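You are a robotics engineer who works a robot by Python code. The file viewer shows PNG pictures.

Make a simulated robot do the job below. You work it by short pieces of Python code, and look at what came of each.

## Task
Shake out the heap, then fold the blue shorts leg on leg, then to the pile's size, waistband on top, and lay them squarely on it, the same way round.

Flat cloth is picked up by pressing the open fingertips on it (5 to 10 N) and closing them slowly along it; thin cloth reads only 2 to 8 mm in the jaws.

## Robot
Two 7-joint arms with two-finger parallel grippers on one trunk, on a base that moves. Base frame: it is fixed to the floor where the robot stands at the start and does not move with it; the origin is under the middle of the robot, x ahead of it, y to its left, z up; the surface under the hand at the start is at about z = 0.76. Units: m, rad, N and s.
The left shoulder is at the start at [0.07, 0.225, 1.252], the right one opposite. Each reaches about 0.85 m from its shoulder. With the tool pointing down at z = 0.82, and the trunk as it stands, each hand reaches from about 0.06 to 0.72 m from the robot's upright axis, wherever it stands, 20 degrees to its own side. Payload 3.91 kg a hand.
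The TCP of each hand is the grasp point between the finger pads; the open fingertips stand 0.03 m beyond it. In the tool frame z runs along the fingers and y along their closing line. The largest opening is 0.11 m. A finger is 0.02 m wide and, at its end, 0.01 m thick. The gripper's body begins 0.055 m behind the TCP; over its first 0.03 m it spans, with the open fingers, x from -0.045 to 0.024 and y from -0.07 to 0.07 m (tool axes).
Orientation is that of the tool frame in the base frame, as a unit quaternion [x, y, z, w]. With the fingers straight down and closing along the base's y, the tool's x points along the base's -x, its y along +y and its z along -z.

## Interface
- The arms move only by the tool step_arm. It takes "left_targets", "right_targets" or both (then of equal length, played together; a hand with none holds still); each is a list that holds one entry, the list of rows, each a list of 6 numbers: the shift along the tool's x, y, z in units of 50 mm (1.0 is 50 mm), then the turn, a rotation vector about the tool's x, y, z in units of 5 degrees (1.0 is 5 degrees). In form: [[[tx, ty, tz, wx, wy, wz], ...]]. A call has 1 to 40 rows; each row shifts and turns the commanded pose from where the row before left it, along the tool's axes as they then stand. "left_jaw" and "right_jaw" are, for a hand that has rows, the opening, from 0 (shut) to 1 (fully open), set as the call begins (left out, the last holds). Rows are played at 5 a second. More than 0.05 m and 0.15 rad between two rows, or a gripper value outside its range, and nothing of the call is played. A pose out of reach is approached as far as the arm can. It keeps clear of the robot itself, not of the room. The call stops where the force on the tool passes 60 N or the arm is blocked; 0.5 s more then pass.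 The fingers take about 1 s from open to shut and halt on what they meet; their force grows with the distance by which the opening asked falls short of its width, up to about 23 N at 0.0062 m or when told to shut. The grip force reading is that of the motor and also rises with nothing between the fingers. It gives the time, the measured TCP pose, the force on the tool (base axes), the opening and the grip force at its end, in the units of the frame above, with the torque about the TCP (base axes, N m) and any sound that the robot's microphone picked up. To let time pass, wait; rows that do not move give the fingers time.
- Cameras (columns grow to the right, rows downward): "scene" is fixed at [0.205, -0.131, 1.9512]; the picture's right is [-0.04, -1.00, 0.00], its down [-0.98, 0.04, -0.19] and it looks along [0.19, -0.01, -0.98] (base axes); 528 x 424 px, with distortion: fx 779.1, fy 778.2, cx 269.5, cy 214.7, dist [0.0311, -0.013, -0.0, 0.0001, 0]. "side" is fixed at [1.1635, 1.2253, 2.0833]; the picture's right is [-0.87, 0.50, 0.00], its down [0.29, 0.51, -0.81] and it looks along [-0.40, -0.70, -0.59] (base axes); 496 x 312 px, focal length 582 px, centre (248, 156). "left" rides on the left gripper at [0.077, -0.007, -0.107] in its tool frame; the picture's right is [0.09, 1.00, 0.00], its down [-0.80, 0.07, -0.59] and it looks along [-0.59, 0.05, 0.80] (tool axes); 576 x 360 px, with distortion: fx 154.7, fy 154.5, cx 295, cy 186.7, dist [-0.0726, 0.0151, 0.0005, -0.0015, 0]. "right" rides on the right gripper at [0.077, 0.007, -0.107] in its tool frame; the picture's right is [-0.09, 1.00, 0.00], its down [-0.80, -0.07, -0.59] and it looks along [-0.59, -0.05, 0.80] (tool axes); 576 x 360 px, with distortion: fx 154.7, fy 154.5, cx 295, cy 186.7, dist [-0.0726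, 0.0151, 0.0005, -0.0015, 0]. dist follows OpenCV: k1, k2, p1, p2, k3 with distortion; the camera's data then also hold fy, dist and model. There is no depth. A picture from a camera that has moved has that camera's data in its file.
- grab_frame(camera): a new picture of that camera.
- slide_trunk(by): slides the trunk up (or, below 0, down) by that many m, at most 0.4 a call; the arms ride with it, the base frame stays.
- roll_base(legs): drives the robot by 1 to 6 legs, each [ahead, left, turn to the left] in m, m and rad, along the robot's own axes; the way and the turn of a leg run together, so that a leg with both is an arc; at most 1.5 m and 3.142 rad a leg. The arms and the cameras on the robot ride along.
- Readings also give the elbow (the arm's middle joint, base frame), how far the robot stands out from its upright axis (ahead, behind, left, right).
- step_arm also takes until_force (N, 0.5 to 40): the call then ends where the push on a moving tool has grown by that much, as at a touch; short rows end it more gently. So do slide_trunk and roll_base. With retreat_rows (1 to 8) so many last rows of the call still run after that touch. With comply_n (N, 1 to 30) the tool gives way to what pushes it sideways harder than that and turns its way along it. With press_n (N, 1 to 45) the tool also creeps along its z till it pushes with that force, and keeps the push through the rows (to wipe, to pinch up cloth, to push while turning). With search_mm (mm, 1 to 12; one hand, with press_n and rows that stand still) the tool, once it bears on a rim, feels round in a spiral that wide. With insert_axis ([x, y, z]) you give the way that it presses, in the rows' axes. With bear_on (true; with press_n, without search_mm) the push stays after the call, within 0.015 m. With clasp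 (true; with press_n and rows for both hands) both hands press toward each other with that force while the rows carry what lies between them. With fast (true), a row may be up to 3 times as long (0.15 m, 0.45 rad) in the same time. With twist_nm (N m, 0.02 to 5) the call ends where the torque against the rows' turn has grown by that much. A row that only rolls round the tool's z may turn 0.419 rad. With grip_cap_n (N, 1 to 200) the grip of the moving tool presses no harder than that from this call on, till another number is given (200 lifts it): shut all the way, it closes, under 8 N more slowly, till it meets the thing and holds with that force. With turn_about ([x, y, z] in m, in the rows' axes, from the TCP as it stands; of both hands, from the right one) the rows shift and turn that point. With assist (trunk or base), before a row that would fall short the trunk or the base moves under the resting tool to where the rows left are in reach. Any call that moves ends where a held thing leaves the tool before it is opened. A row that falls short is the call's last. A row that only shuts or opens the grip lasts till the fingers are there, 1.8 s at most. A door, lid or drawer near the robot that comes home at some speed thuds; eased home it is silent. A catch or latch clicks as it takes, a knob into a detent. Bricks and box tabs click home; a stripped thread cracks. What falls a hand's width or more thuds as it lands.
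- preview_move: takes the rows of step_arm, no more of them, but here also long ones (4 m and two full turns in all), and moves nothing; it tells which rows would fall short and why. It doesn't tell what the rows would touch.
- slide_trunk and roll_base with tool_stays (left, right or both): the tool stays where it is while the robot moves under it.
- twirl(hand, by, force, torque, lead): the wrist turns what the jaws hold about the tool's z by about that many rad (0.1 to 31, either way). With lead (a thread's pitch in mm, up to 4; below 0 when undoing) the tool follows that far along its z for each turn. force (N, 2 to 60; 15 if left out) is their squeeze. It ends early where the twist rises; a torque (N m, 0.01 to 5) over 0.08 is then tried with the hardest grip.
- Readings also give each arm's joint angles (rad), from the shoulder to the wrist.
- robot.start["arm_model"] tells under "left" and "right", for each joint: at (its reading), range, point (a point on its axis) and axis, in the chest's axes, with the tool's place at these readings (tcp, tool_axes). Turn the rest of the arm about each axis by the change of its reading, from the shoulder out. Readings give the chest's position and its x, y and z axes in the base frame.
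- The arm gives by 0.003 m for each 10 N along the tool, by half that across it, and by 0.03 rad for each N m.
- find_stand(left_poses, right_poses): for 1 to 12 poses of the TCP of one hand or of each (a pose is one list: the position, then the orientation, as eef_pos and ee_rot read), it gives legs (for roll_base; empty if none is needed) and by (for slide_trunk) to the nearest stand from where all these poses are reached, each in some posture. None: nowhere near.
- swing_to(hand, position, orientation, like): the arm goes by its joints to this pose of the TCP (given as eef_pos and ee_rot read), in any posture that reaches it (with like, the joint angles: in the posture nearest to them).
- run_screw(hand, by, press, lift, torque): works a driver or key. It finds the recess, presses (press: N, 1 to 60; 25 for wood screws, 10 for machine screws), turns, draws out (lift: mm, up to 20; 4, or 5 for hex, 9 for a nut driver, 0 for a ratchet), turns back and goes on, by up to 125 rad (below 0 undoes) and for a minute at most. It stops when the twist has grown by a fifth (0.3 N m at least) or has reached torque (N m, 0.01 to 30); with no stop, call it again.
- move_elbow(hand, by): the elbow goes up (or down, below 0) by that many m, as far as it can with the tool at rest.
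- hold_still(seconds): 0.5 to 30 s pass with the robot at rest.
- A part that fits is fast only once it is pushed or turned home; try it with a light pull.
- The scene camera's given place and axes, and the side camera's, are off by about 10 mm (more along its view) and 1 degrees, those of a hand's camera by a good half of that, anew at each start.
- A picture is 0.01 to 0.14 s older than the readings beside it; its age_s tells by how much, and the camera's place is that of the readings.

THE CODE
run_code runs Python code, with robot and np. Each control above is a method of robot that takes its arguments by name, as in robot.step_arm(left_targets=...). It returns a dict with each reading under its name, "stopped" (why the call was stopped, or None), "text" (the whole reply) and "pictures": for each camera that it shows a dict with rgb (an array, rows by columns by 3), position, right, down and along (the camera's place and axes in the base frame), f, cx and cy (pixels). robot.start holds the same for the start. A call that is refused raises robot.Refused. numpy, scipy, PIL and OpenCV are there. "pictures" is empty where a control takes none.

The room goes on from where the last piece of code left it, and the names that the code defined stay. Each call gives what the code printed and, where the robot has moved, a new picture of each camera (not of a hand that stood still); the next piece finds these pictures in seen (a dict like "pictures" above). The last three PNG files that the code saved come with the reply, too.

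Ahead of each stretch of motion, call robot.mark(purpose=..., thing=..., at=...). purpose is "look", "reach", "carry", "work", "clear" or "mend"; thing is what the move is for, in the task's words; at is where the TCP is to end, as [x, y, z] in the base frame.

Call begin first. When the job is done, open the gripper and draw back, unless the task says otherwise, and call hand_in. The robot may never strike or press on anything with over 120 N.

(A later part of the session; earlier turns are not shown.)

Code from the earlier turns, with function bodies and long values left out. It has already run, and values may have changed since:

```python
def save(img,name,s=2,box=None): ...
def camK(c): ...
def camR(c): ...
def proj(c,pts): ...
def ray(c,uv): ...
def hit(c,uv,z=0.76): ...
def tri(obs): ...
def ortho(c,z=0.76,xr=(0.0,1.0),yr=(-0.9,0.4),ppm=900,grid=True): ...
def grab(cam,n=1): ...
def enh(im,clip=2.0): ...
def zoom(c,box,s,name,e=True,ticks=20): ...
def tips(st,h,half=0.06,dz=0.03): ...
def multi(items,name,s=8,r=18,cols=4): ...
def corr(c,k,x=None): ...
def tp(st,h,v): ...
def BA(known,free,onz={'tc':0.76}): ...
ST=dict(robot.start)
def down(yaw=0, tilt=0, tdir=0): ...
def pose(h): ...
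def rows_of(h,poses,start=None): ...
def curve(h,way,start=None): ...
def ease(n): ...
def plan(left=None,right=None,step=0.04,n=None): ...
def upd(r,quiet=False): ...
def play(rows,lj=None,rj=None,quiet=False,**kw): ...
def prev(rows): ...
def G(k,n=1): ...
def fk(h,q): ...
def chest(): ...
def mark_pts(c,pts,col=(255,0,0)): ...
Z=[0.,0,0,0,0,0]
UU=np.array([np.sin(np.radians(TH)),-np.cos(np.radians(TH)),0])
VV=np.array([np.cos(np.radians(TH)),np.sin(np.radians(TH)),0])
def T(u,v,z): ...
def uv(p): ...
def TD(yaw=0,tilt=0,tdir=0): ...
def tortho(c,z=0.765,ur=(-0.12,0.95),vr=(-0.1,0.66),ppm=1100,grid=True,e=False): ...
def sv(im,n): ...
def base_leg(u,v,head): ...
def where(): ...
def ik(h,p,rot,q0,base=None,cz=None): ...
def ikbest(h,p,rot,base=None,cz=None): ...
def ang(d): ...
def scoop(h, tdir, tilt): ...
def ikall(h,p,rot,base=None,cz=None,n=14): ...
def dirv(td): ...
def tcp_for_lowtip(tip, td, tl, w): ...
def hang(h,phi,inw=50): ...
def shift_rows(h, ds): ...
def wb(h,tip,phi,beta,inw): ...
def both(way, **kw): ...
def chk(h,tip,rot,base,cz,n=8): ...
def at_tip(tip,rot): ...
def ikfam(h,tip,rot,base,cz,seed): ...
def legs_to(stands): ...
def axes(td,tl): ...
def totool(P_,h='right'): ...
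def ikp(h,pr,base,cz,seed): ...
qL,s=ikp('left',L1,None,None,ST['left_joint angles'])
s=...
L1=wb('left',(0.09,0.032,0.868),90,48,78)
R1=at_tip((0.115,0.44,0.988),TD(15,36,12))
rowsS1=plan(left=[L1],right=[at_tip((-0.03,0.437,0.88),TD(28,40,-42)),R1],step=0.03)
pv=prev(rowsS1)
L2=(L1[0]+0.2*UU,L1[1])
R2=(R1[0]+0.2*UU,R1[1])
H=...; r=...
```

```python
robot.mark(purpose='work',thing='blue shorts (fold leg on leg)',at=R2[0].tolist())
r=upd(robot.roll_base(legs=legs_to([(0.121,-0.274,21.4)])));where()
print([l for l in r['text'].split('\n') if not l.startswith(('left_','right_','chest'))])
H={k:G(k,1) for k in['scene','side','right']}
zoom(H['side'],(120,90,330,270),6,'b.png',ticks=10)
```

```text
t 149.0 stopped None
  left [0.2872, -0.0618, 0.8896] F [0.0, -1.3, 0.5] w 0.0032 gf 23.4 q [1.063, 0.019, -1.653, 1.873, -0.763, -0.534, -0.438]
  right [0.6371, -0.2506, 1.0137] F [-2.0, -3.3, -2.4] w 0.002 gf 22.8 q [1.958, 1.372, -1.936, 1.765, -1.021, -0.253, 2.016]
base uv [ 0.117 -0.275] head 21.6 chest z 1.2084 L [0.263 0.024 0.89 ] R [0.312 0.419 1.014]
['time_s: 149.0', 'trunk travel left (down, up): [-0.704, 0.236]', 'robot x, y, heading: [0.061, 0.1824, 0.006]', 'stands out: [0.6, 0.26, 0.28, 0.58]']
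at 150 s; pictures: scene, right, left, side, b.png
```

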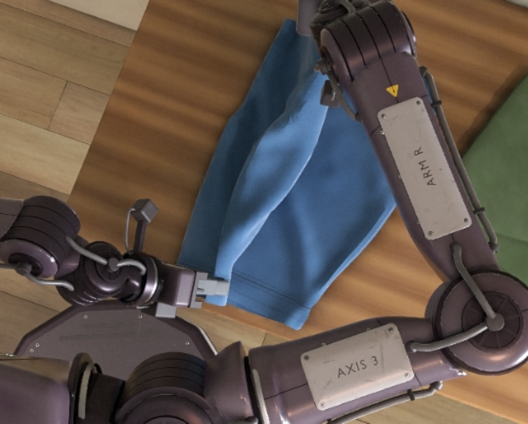

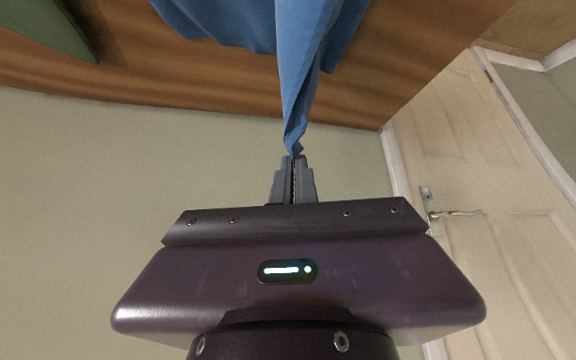

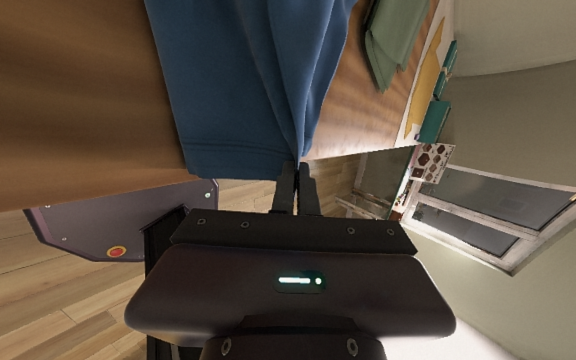

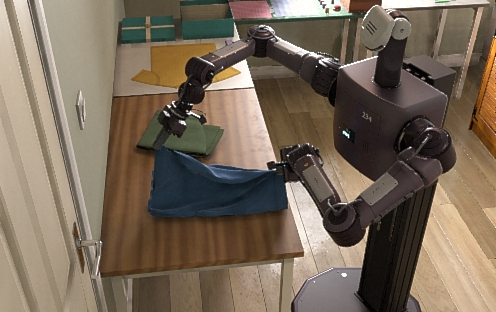

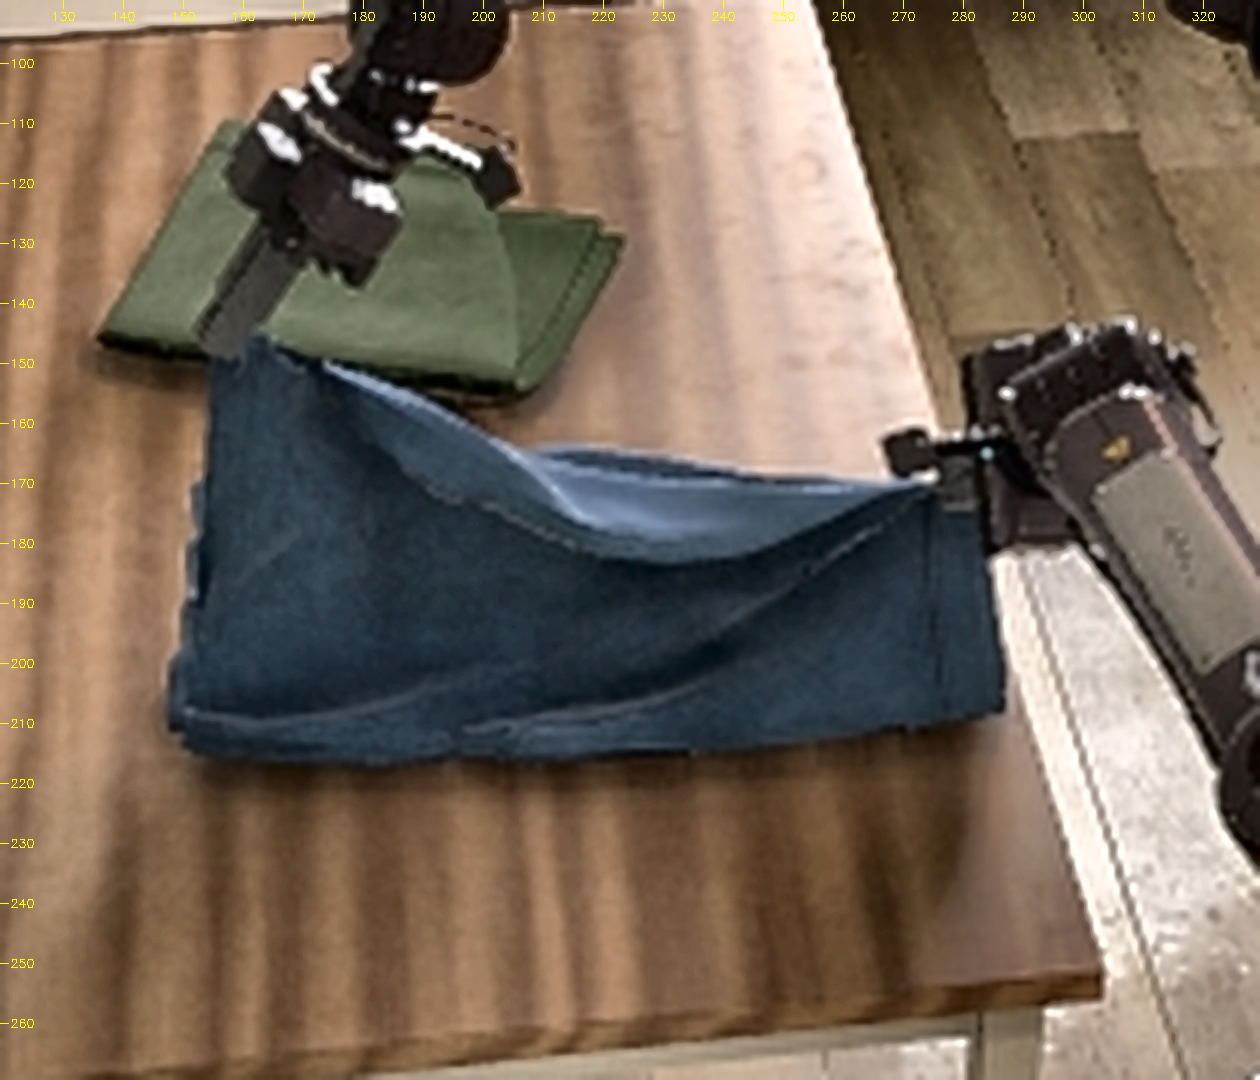

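```python
r=upd(robot.roll_base(legs=legs_to([(0.45,-0.25,10)]),tool_stays='both'));where()
print([l for l in r['text'].split('\n') if not l.startswith(('left_','right_','chest'))])
wl=[wb('left',(0.335,0.038,0.85),90,10,78),wb('left',(0.378,0.042,0.795),90,-28,78)]
wr=[at_tip((0.42,0.448,0.91),TD(10,35,28)),at_tip((0.485,0.455,0.80),TD(5,35,45))]
rowsS4=plan(left=wl,right=wr,step=0.025);print(len(rowsS4['left']));pv=prev(rowsS4)
```

```text
t 157.2 stopped None
  left [0.2884, -0.0531, 0.8898] F [-1.5, -0.5, 0.5] w 0.0032 gf 23.0 q [1.077, 1.501, -1.635, 2.402, -0.597, 0.058, -0.96]
  right [0.6383, -0.2409, 1.0144] F [-1.9, -3.2, -2.0] w 0.002 gf 22.7 q [1.765, 0.08, -1.799, 1.122, -1.124, -0.276, 2.519]
base uv [ 0.441 -0.249] head 10.2 chest z 1.2088 L [0.254 0.022 0.89 ] R [0.302 0.416 1.014]
['time_s: 157.2', 'trunk travel left (down, up): [-0.704, 0.236]', 'robot x, y, heading: [-0.0323, -0.1289, -0.193]', 'stands out: [0.71, 0.26, 0.59, 0.3]']
19
every row is in reach
at 158 s; pictures: scene, right, left, side
```

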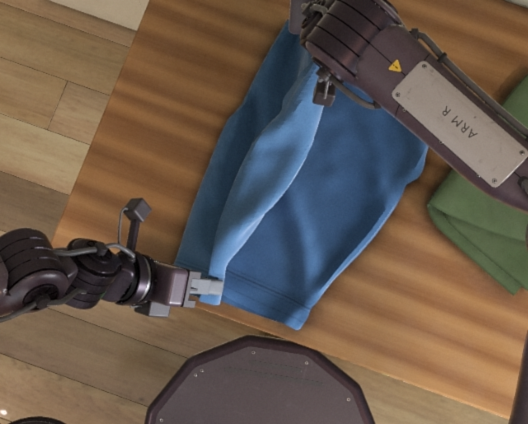

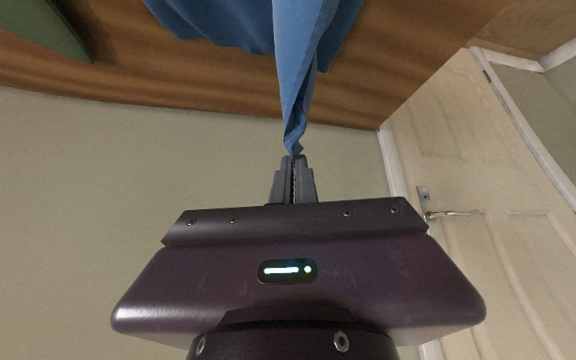

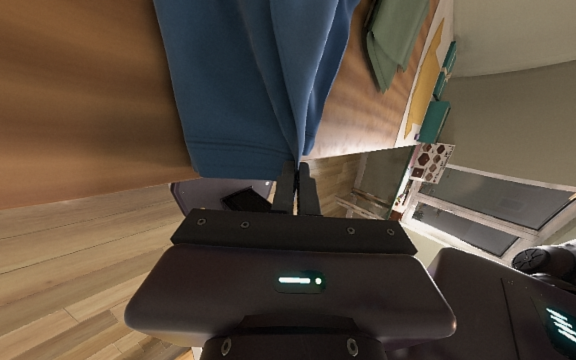

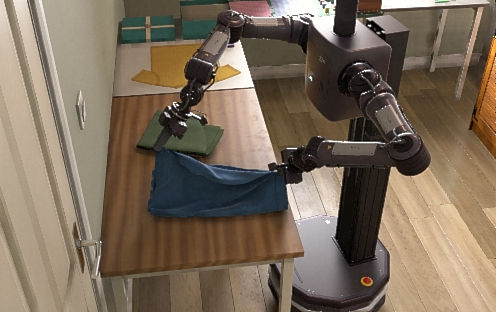

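```python
Hb={k:G(k,2) for k in['scene','side']}
sv(tortho(Hb['scene'],ur=(0.1,0.65),vr=(-0.05,0.55),ppm=1800,e=True),'a.png')
print(uv(hit(Hb['scene'],[(299,329)],0.77)).round(3))
wl=[wb('left',(0.33,0.036,0.85),90,10,78),wb('left',(0.370,0.038,0.80),90,-28,78)]
wr=[at_tip((0.415,0.445,0.915),TD(10,35,28)),at_tip((0.482,0.452,0.812),TD(5,35,45))]
rowsS4=plan(left=wl,right=wr,step=0.025);pv=prev(rowsS4)
if 'every row' in pv['text']:
    robot.mark(purpose='work',thing='blue shorts (fold leg on leg)',at=wr[-1][0].tolist())
    r=play(rowsS4);where()
    H={k:G(k,2) for k in['scene','side','right','left']}
    sv(tortho(H['scene'],z=0.772,ur=(0.1,0.65),vr=(-0.05,0.55),ppm=1800,e=True),'b.png')
    zoom(H['side'],(130,130,310,235),7,'c.png',ticks=10)
```

```text
[[0.403 0.017 0.77 ]]
every row is in reach
t 161.5 stopped stopped in row 17 (left hand): the force on the tool passed its limit at 62 N (the readings are from after the stop); the commanded pose is now the measured one
  left [0.2749, -0.1238, 0.8321] F [1.9, -0.2, 6.6] w 0.0032 gf 23.0 q [0.588, 1.019, -1.716, 1.733, 0.26, 0.949, -0.937]
  right [0.5945, -0.4075, 0.8768] F [-0.8, -2.7, -2.5] w 0.002 gf 23.0 q [1.497, 0.656, -1.834, 1.353, -0.66, -0.106, 2.306]
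base uv [ 0.442 -0.249] head 10.2 chest z 1.2083 L [0.325 0.035 0.832] R [0.474 0.436 0.877]
at 162 s; hardest force stop 62 N; pictures: scene, right, left, side, a.png, b.png, c.png
```

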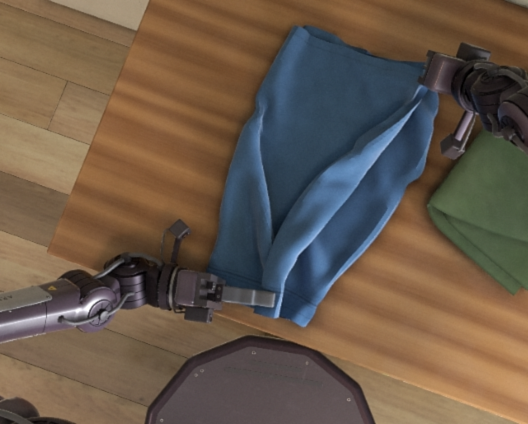

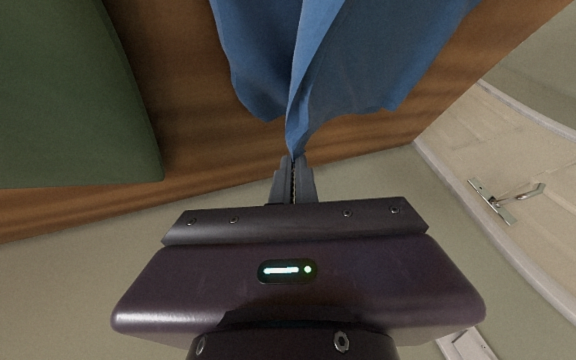

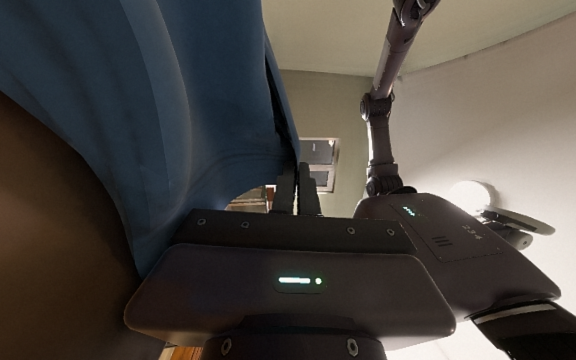

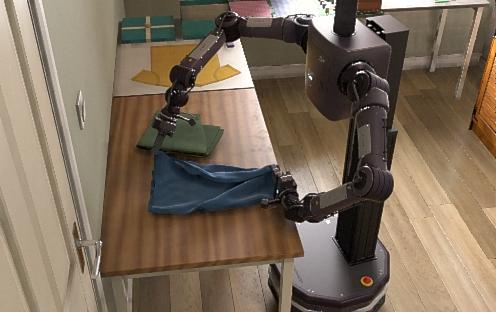

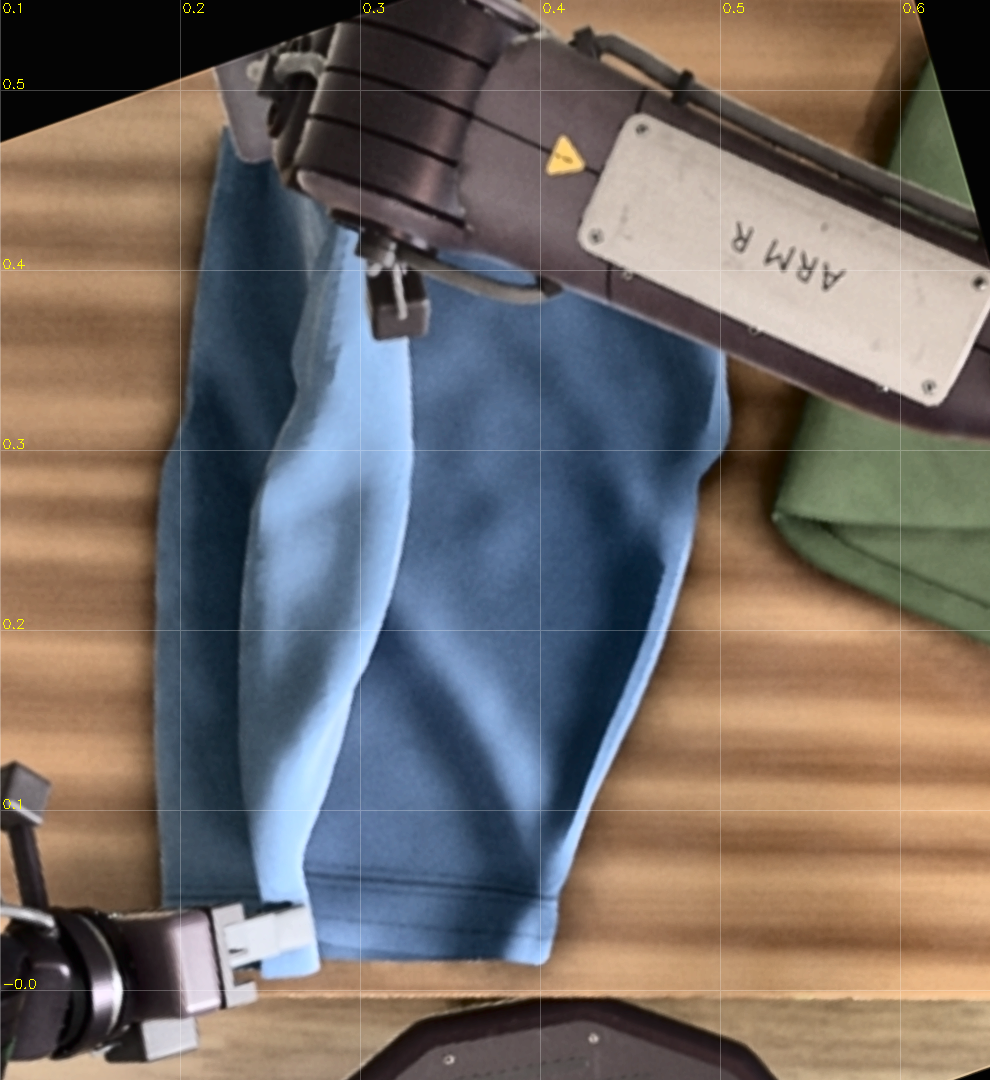

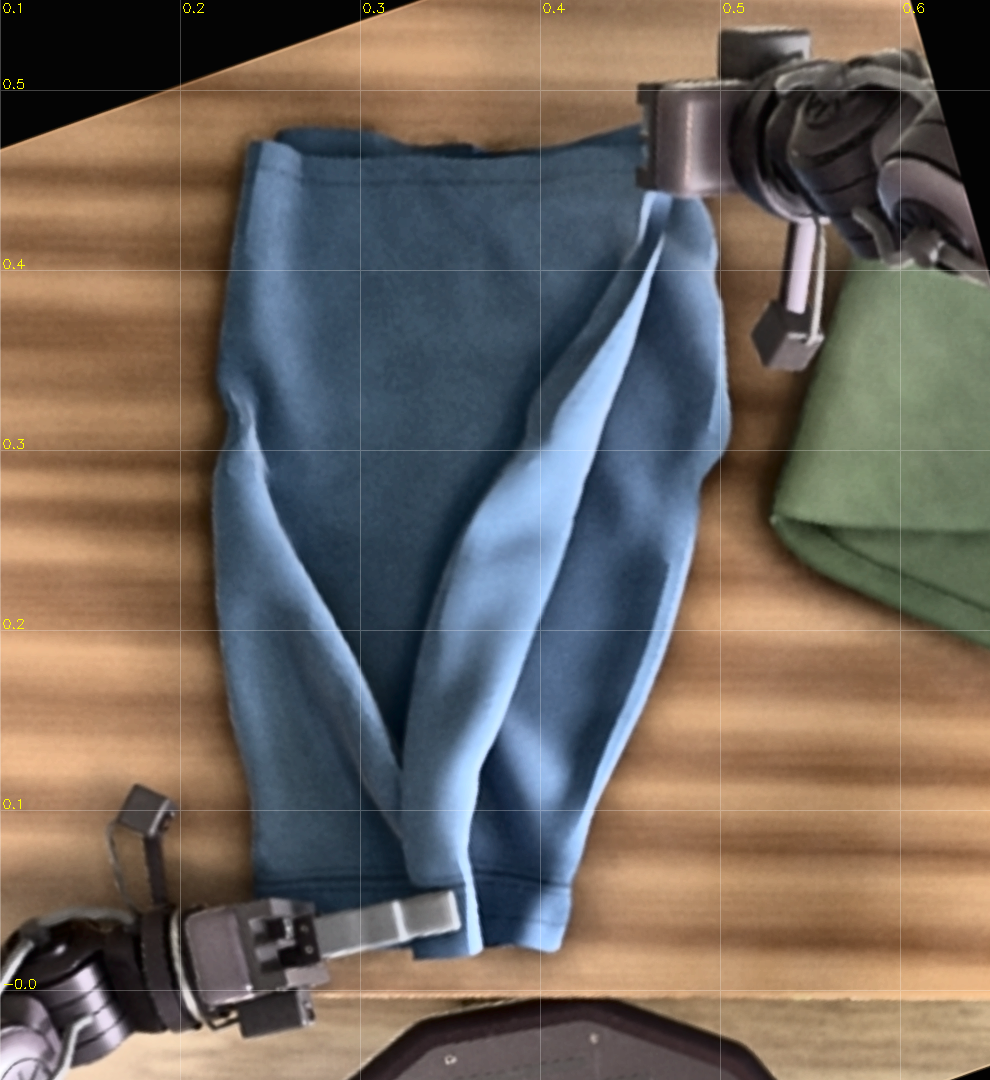

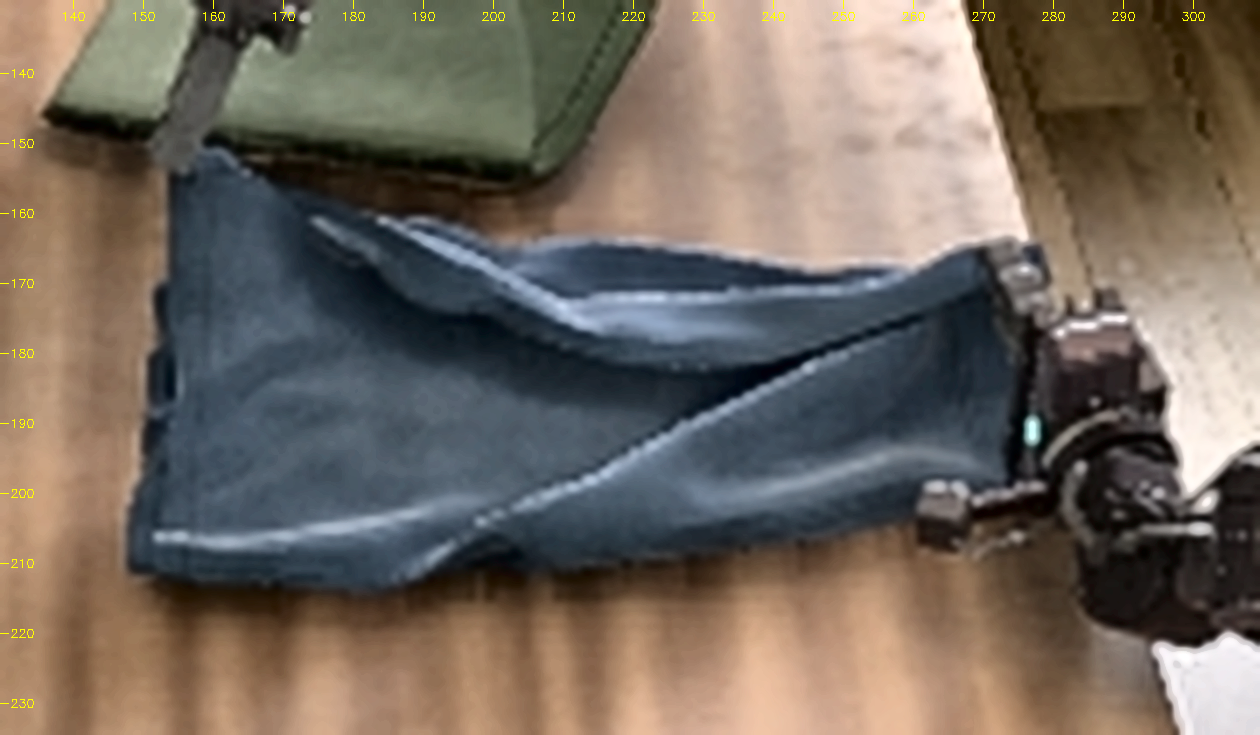

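```python
def lean(h):
    p,rt=pose(h);z=rt.apply([0,0,1]);return np.round([z@UU,z@VV,z[2]],2)
print(uv(tp(ST,'left',[0,0,0.03])).round(3),lean('left'),uv(tp(ST,'right',[0,0,0.03])).round(3),lean('right'))
def lowest(pr):   # lowest corner of the gripper's body and camera
    p,rt=pr;c=[[x,y,z] for x in(-0.045,0.03) for y in(-0.075,0.075) for z in(-0.055,-0.11)]+[[0.095,y,z] for y in(-0.02,0.02) for z in(-0.09,-0.125)]
    return (p+rt.apply(c))[:,2].min()
wl=[wb('left',(0.345,0.04,0.852),90,25,78),wb('left',(0.335,0.035,0.865),90,80,80),wb('left',(0.36,0.035,0.835),90,118,82)]
for w in wl:
    z=w[1].apply([0,0,1]);print(np.round([z@UU,z@VV,z[2]],2),round(lowest(w),3))
print('now',round(lowest(pose('left')),3))
wr=[at_tip((0.44,0.452,0.89),TD(5,35,45)),at_tip((0.46,0.455,0.86),TD(5,38,55))]
rows=plan(left=wl,right=wr,step=0.03);print(len(rows['left']));pv=prev(rows)
```

```text
[0.354 0.041 0.836] [0.97 0.2  0.13] [0.463 0.449 0.852] [-0.36  0.44 -0.82]
[ 0.89  0.21 -0.41] 0.815
[ 0.17  0.17 -0.97] 0.927
[-0.46  0.14 -0.87] 0.869
now 0.742
26
every row is in reach
at 162 s; pictures: scene, side
```

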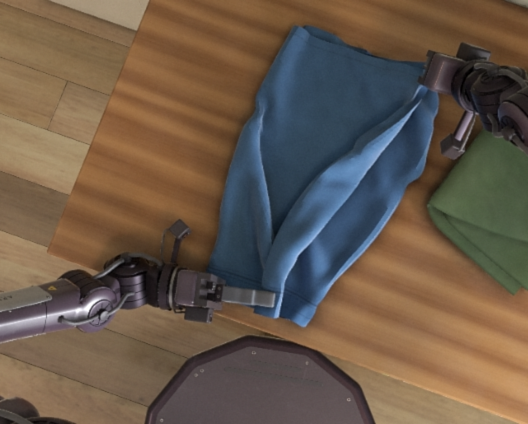

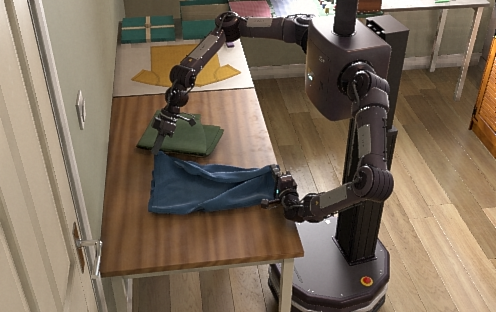

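```python
robot.mark(purpose='mend',thing='blue shorts (turn the waist corner over)',at=wl[-1][0].tolist())
r=play(rows);where()
H={k:G(k,2) for k in['scene','side','right','left']}
sv(tortho(H['scene'],z=0.772,ur=(0.1,0.65),vr=(-0.05,0.55),ppm=1800,e=True),'b.png')
zoom(H['side'],(130,130,310,235),7,'c.png',ticks=10)
```

```text
t 168.1 stopped None
  left [0.2509, -0.1689, 0.8604] F [-0.2, -0.8, 0.0] w 0.0032 gf 23.4 q [1.808, -0.347, -2.091, 1.93, -1.412, 0.091, 0.41]
  right [0.6024, -0.4121, 0.8853] F [-1.4, -1.6, -3.0] w 0.002 gf 22.8 q [1.461, 0.681, -1.778, 1.267, -0.625, 0.105, 2.293]
base uv [ 0.441 -0.249] head 10.2 chest z 1.2103 L [0.376 0.029 0.86 ] R [0.475 0.445 0.885]
at 168 s; pictures: scene, right, left, side, b.png, c.png
```

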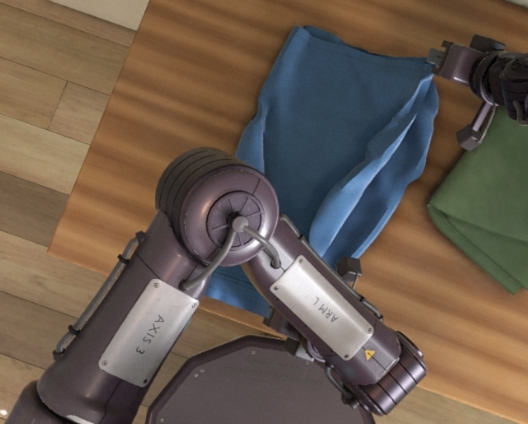

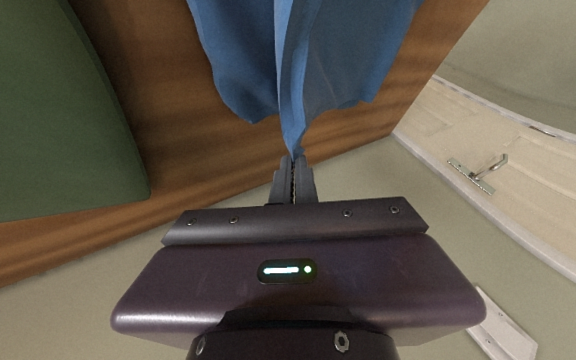

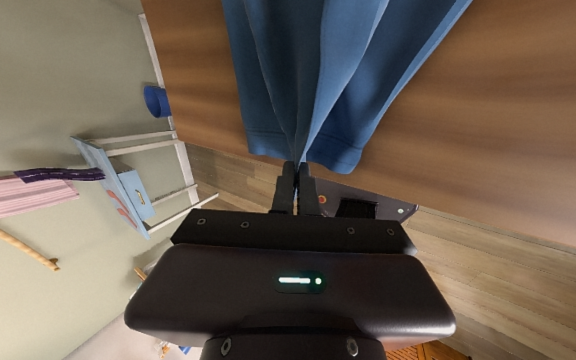

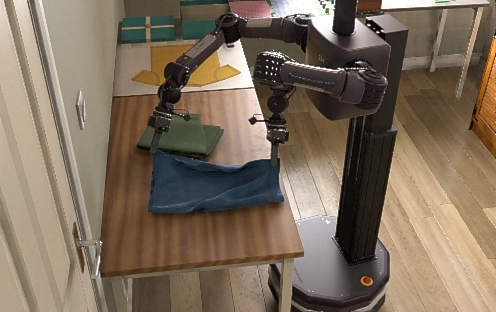

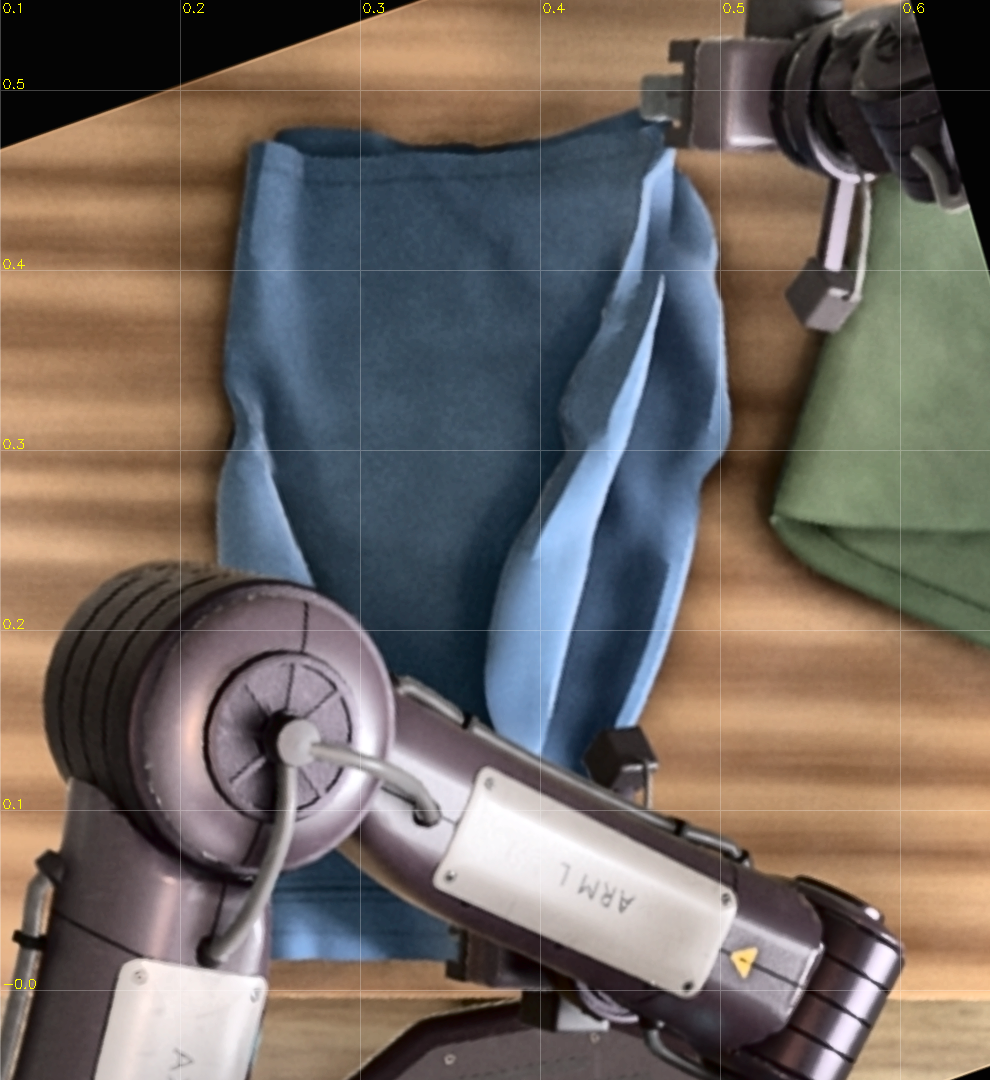

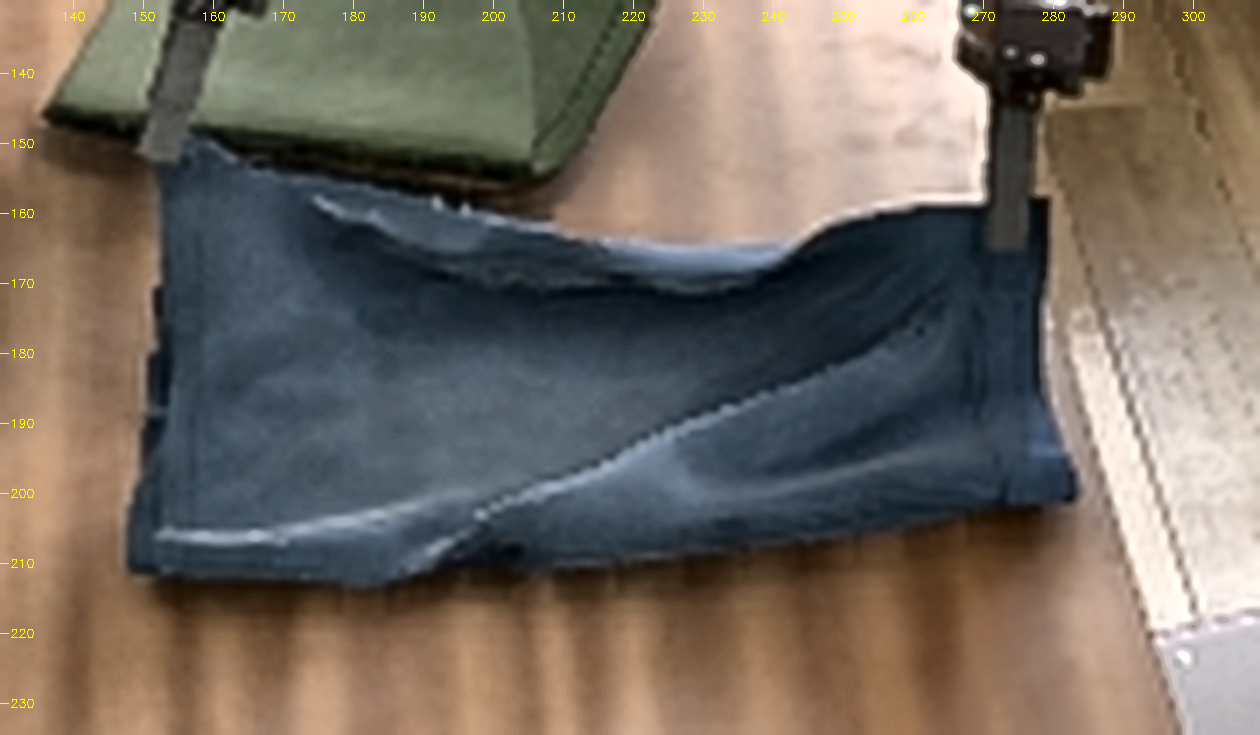

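```python
wl=[wb('left',(0.379,0.040,0.792),90,118,82)]
wr=[at_tip((0.484,0.457,0.795),TD(3,35,60))]
print(lowest(wl[0]),lowest(wr[0]))
rows=plan(left=wl,right=wr,step=0.015);print(len(rows['left']));pv=prev(rows)
if 'every row' in pv['text']:
    robot.mark(purpose='work',thing='blue shorts (fold leg on leg)',at=wr[-1][0].tolist())
    r=play(rows);where()
    H={k:G(k,2) for k in['scene','side','right','left']}
    sv(tortho(H['scene'],z=0.772,ur=(0.1,0.65),vr=(-0.05,0.55),ppm=1800,e=True),'b.png')
    zoom(H['side'],(130,130,310,235),7,'c.png',ticks=10)
```

```text
0.8255800764836415 0.8191780345879183
6
left hand would fall short: row 3, 4, 5, 6 (row 3: the arm would meet the robot's body; short by 0.009 m and 0.0 rad; the last pose is in reach with the trunk moved by 0.1 m; with assist the robot looks for a place from which the rows are in reach)
at 168 s; pictures: scene, side
```

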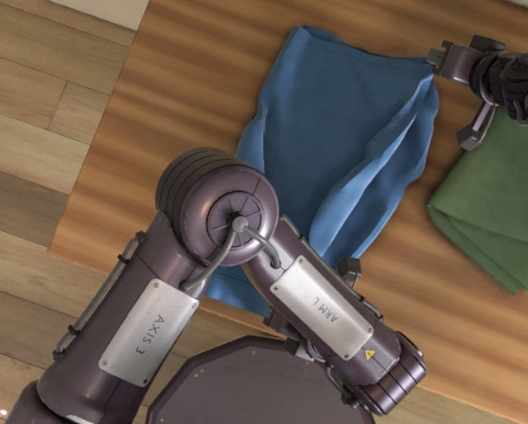

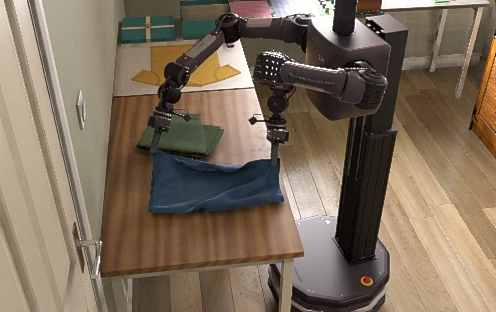

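```python
for be in(112,108,104,100):
    wl=[wb('left',(0.379,0.040,0.790),90,be,80)]
    rows=plan(left=wl,right=wr,step=0.015);print(be,end=' ');pv=prev(rows)
    if 'every row' in pv['text']:break
if 'every row' in pv['text']:
    robot.mark(purpose='work',thing='blue shorts (fold leg on leg)',at=wr[-1][0].tolist())
    r=play(rows);where()
    H={k:G(k,2) for k in['scene','side','right','left']}
    sv(tortho(H['scene'],z=0.772,ur=(0.1,0.65),vr=(-0.05,0.55),ppm=1800,e=True),'b.png')
    zoom(H['side'],(130,130,310,235),7,'c.png',ticks=10)
```

```text
112 every row is in reach
t 170.1 stopped None
  left [0.2507, -0.1845, 0.8169] F [-0.9, -0.5, 1.3] w 0.0032 gf 22.5 q [1.679, -0.351, -2.159, 1.855, -1.365, -0.079, 0.401]
  right [0.5966, -0.4356, 0.8195] F [-0.9, -1.7, -1.6] w 0.002 gf 23.3 q [1.347, 0.611, -1.789, 1.054, -0.602, 0.234, 2.236]
base uv [ 0.441 -0.249] head 10.2 chest z 1.2098 L [0.39  0.035 0.817] R [0.499 0.448 0.82 ]
at 170 s; pictures: scene, right, left, side, b.png, c.png
```

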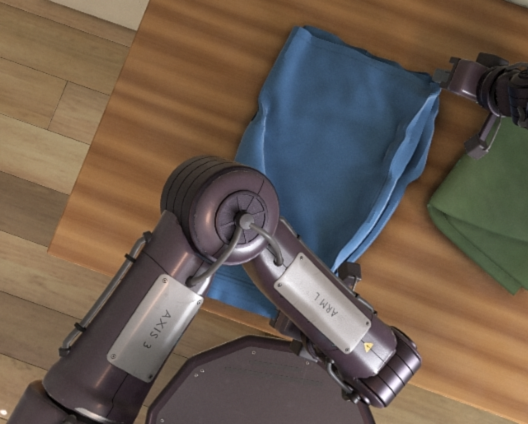

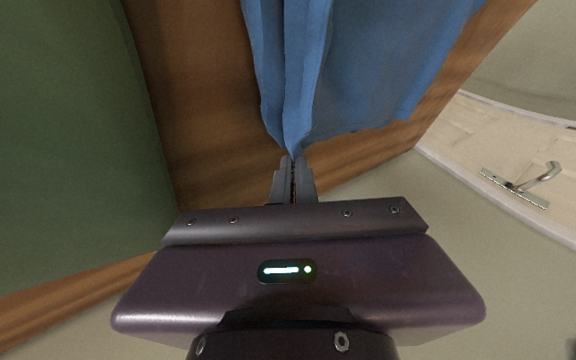

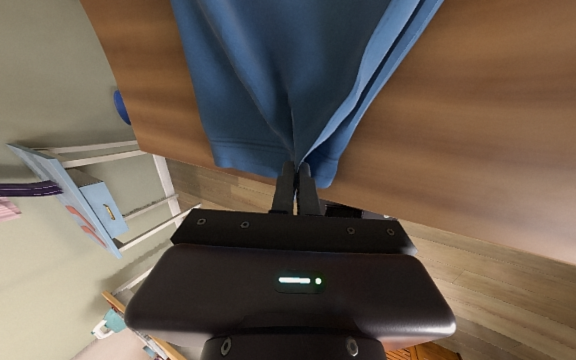

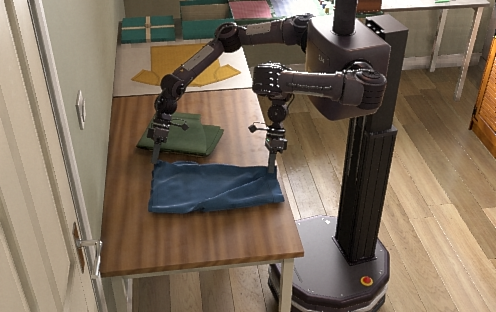

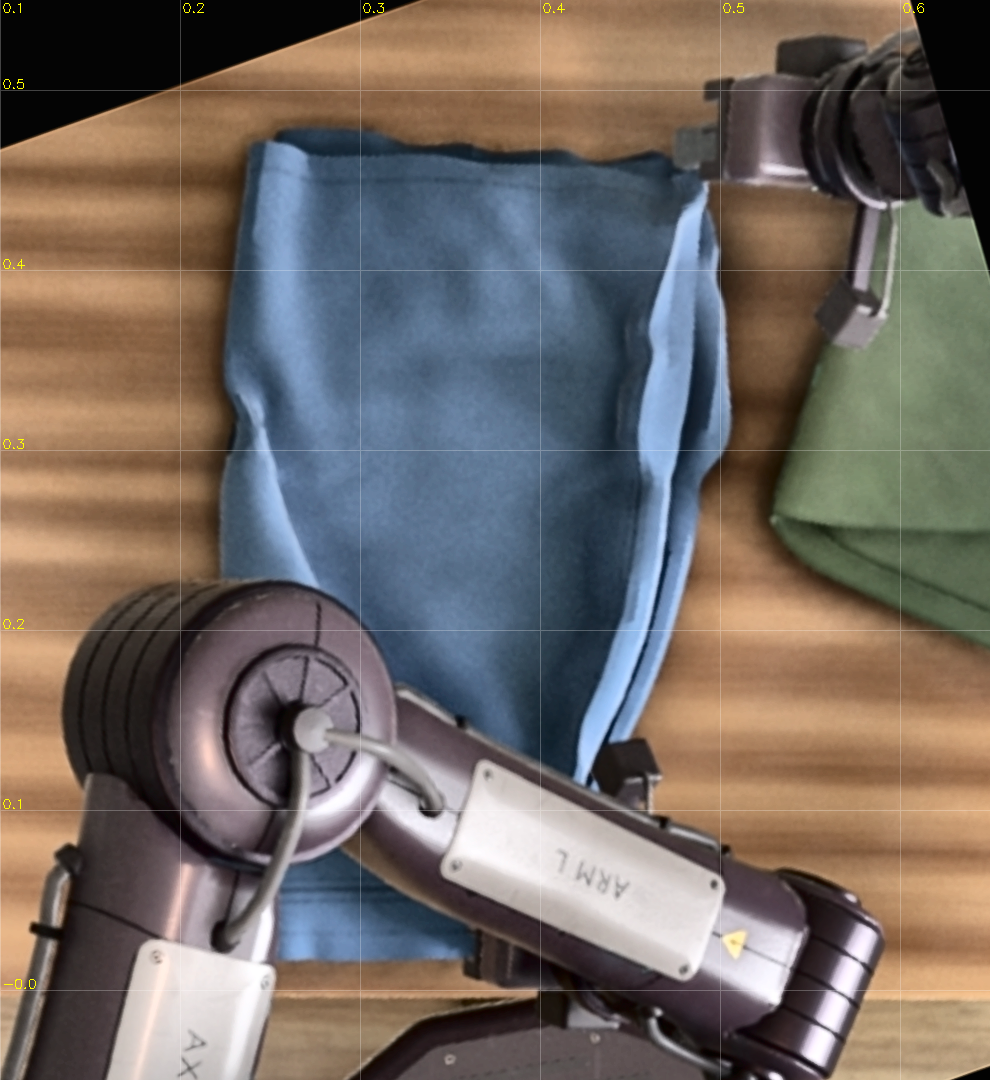

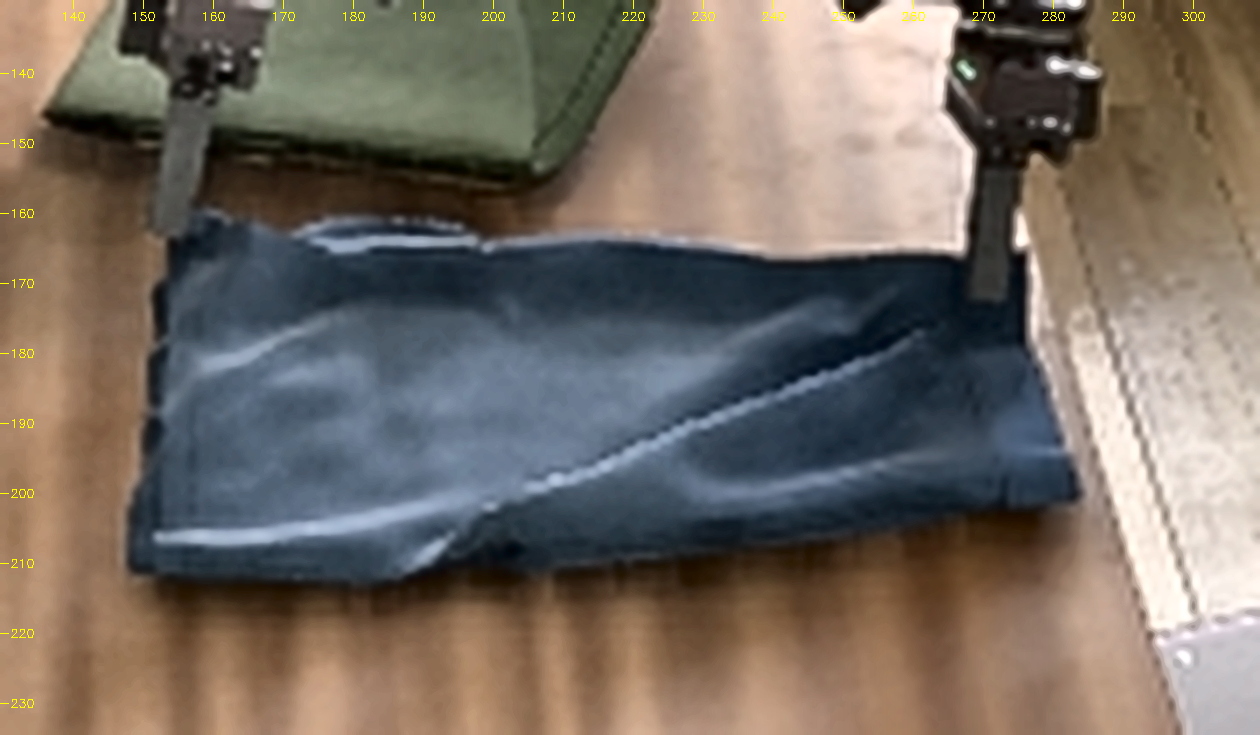

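```python
play({'right':shift_rows('right',[(0.004,0.001,-0.003),(0.005,0.001,-0.003)])},quiet=True)
robot.mark(purpose='clear',thing='blue shorts (folded leg on leg)',at=T(0.30,0.0,0.93).tolist())
play({'left':[Z],'right':[Z]},lj=0.22,rj=0.22,quiet=True)
pl,rl=pose('left');pr_,rr_=pose('right')
wl=[(pl+[0,0,0.05]+0.004*UU,rl),(T(0.33,0.04,0.93),TD(-150,8,-60)),(T(0.27,0.10,0.94),TD(-120,25,-30))]
wr=[(pr_-rr_.apply([0,0,0.045]),rr_),(T(0.53,0.32,0.93),TD(50,30,45)),(T(0.55,0.17,0.94),TD(105,30,30))]
rows=plan(left=wl,right=wr,step=0.035);print(len(rows['left']));pv=prev(rows)
if 'every row' in pv['text']:
    r=play(rows);where()
H={k:G(k,2) for k in['scene','side']}
sv(tortho(H['scene'],z=0.772,ur=(0.1,0.65),vr=(-0.05,0.55),ppm=1800,e=True),'b.png')
zoom(H['side'],(130,130,310,235),7,'c.png',ticks=10)
```

```text
21
every row is in reach
t 176.5 stopped None
  left [0.3548, -0.0953, 0.9406] F [-0.5, -0.9, 1.4] w 0.0242 gf 0.0 q [1.881, 0.927, -2.03, 2.428, -0.962, -0.332, 0.686]
  right [0.3188, -0.3822, 0.9401] F [-0.6, -2.5, -2.2] w 0.0239 gf 0.1 q [1.873, 1.21, -2.072, 2.471, -0.977, -0.494, 1.023]
base uv [ 0.441 -0.249] head 10.2 chest z 1.211 L [0.27  0.099 0.941] R [0.55 0.17 0.94]
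at 176 s; pictures: scene, right, left, side, b.png, c.png
```

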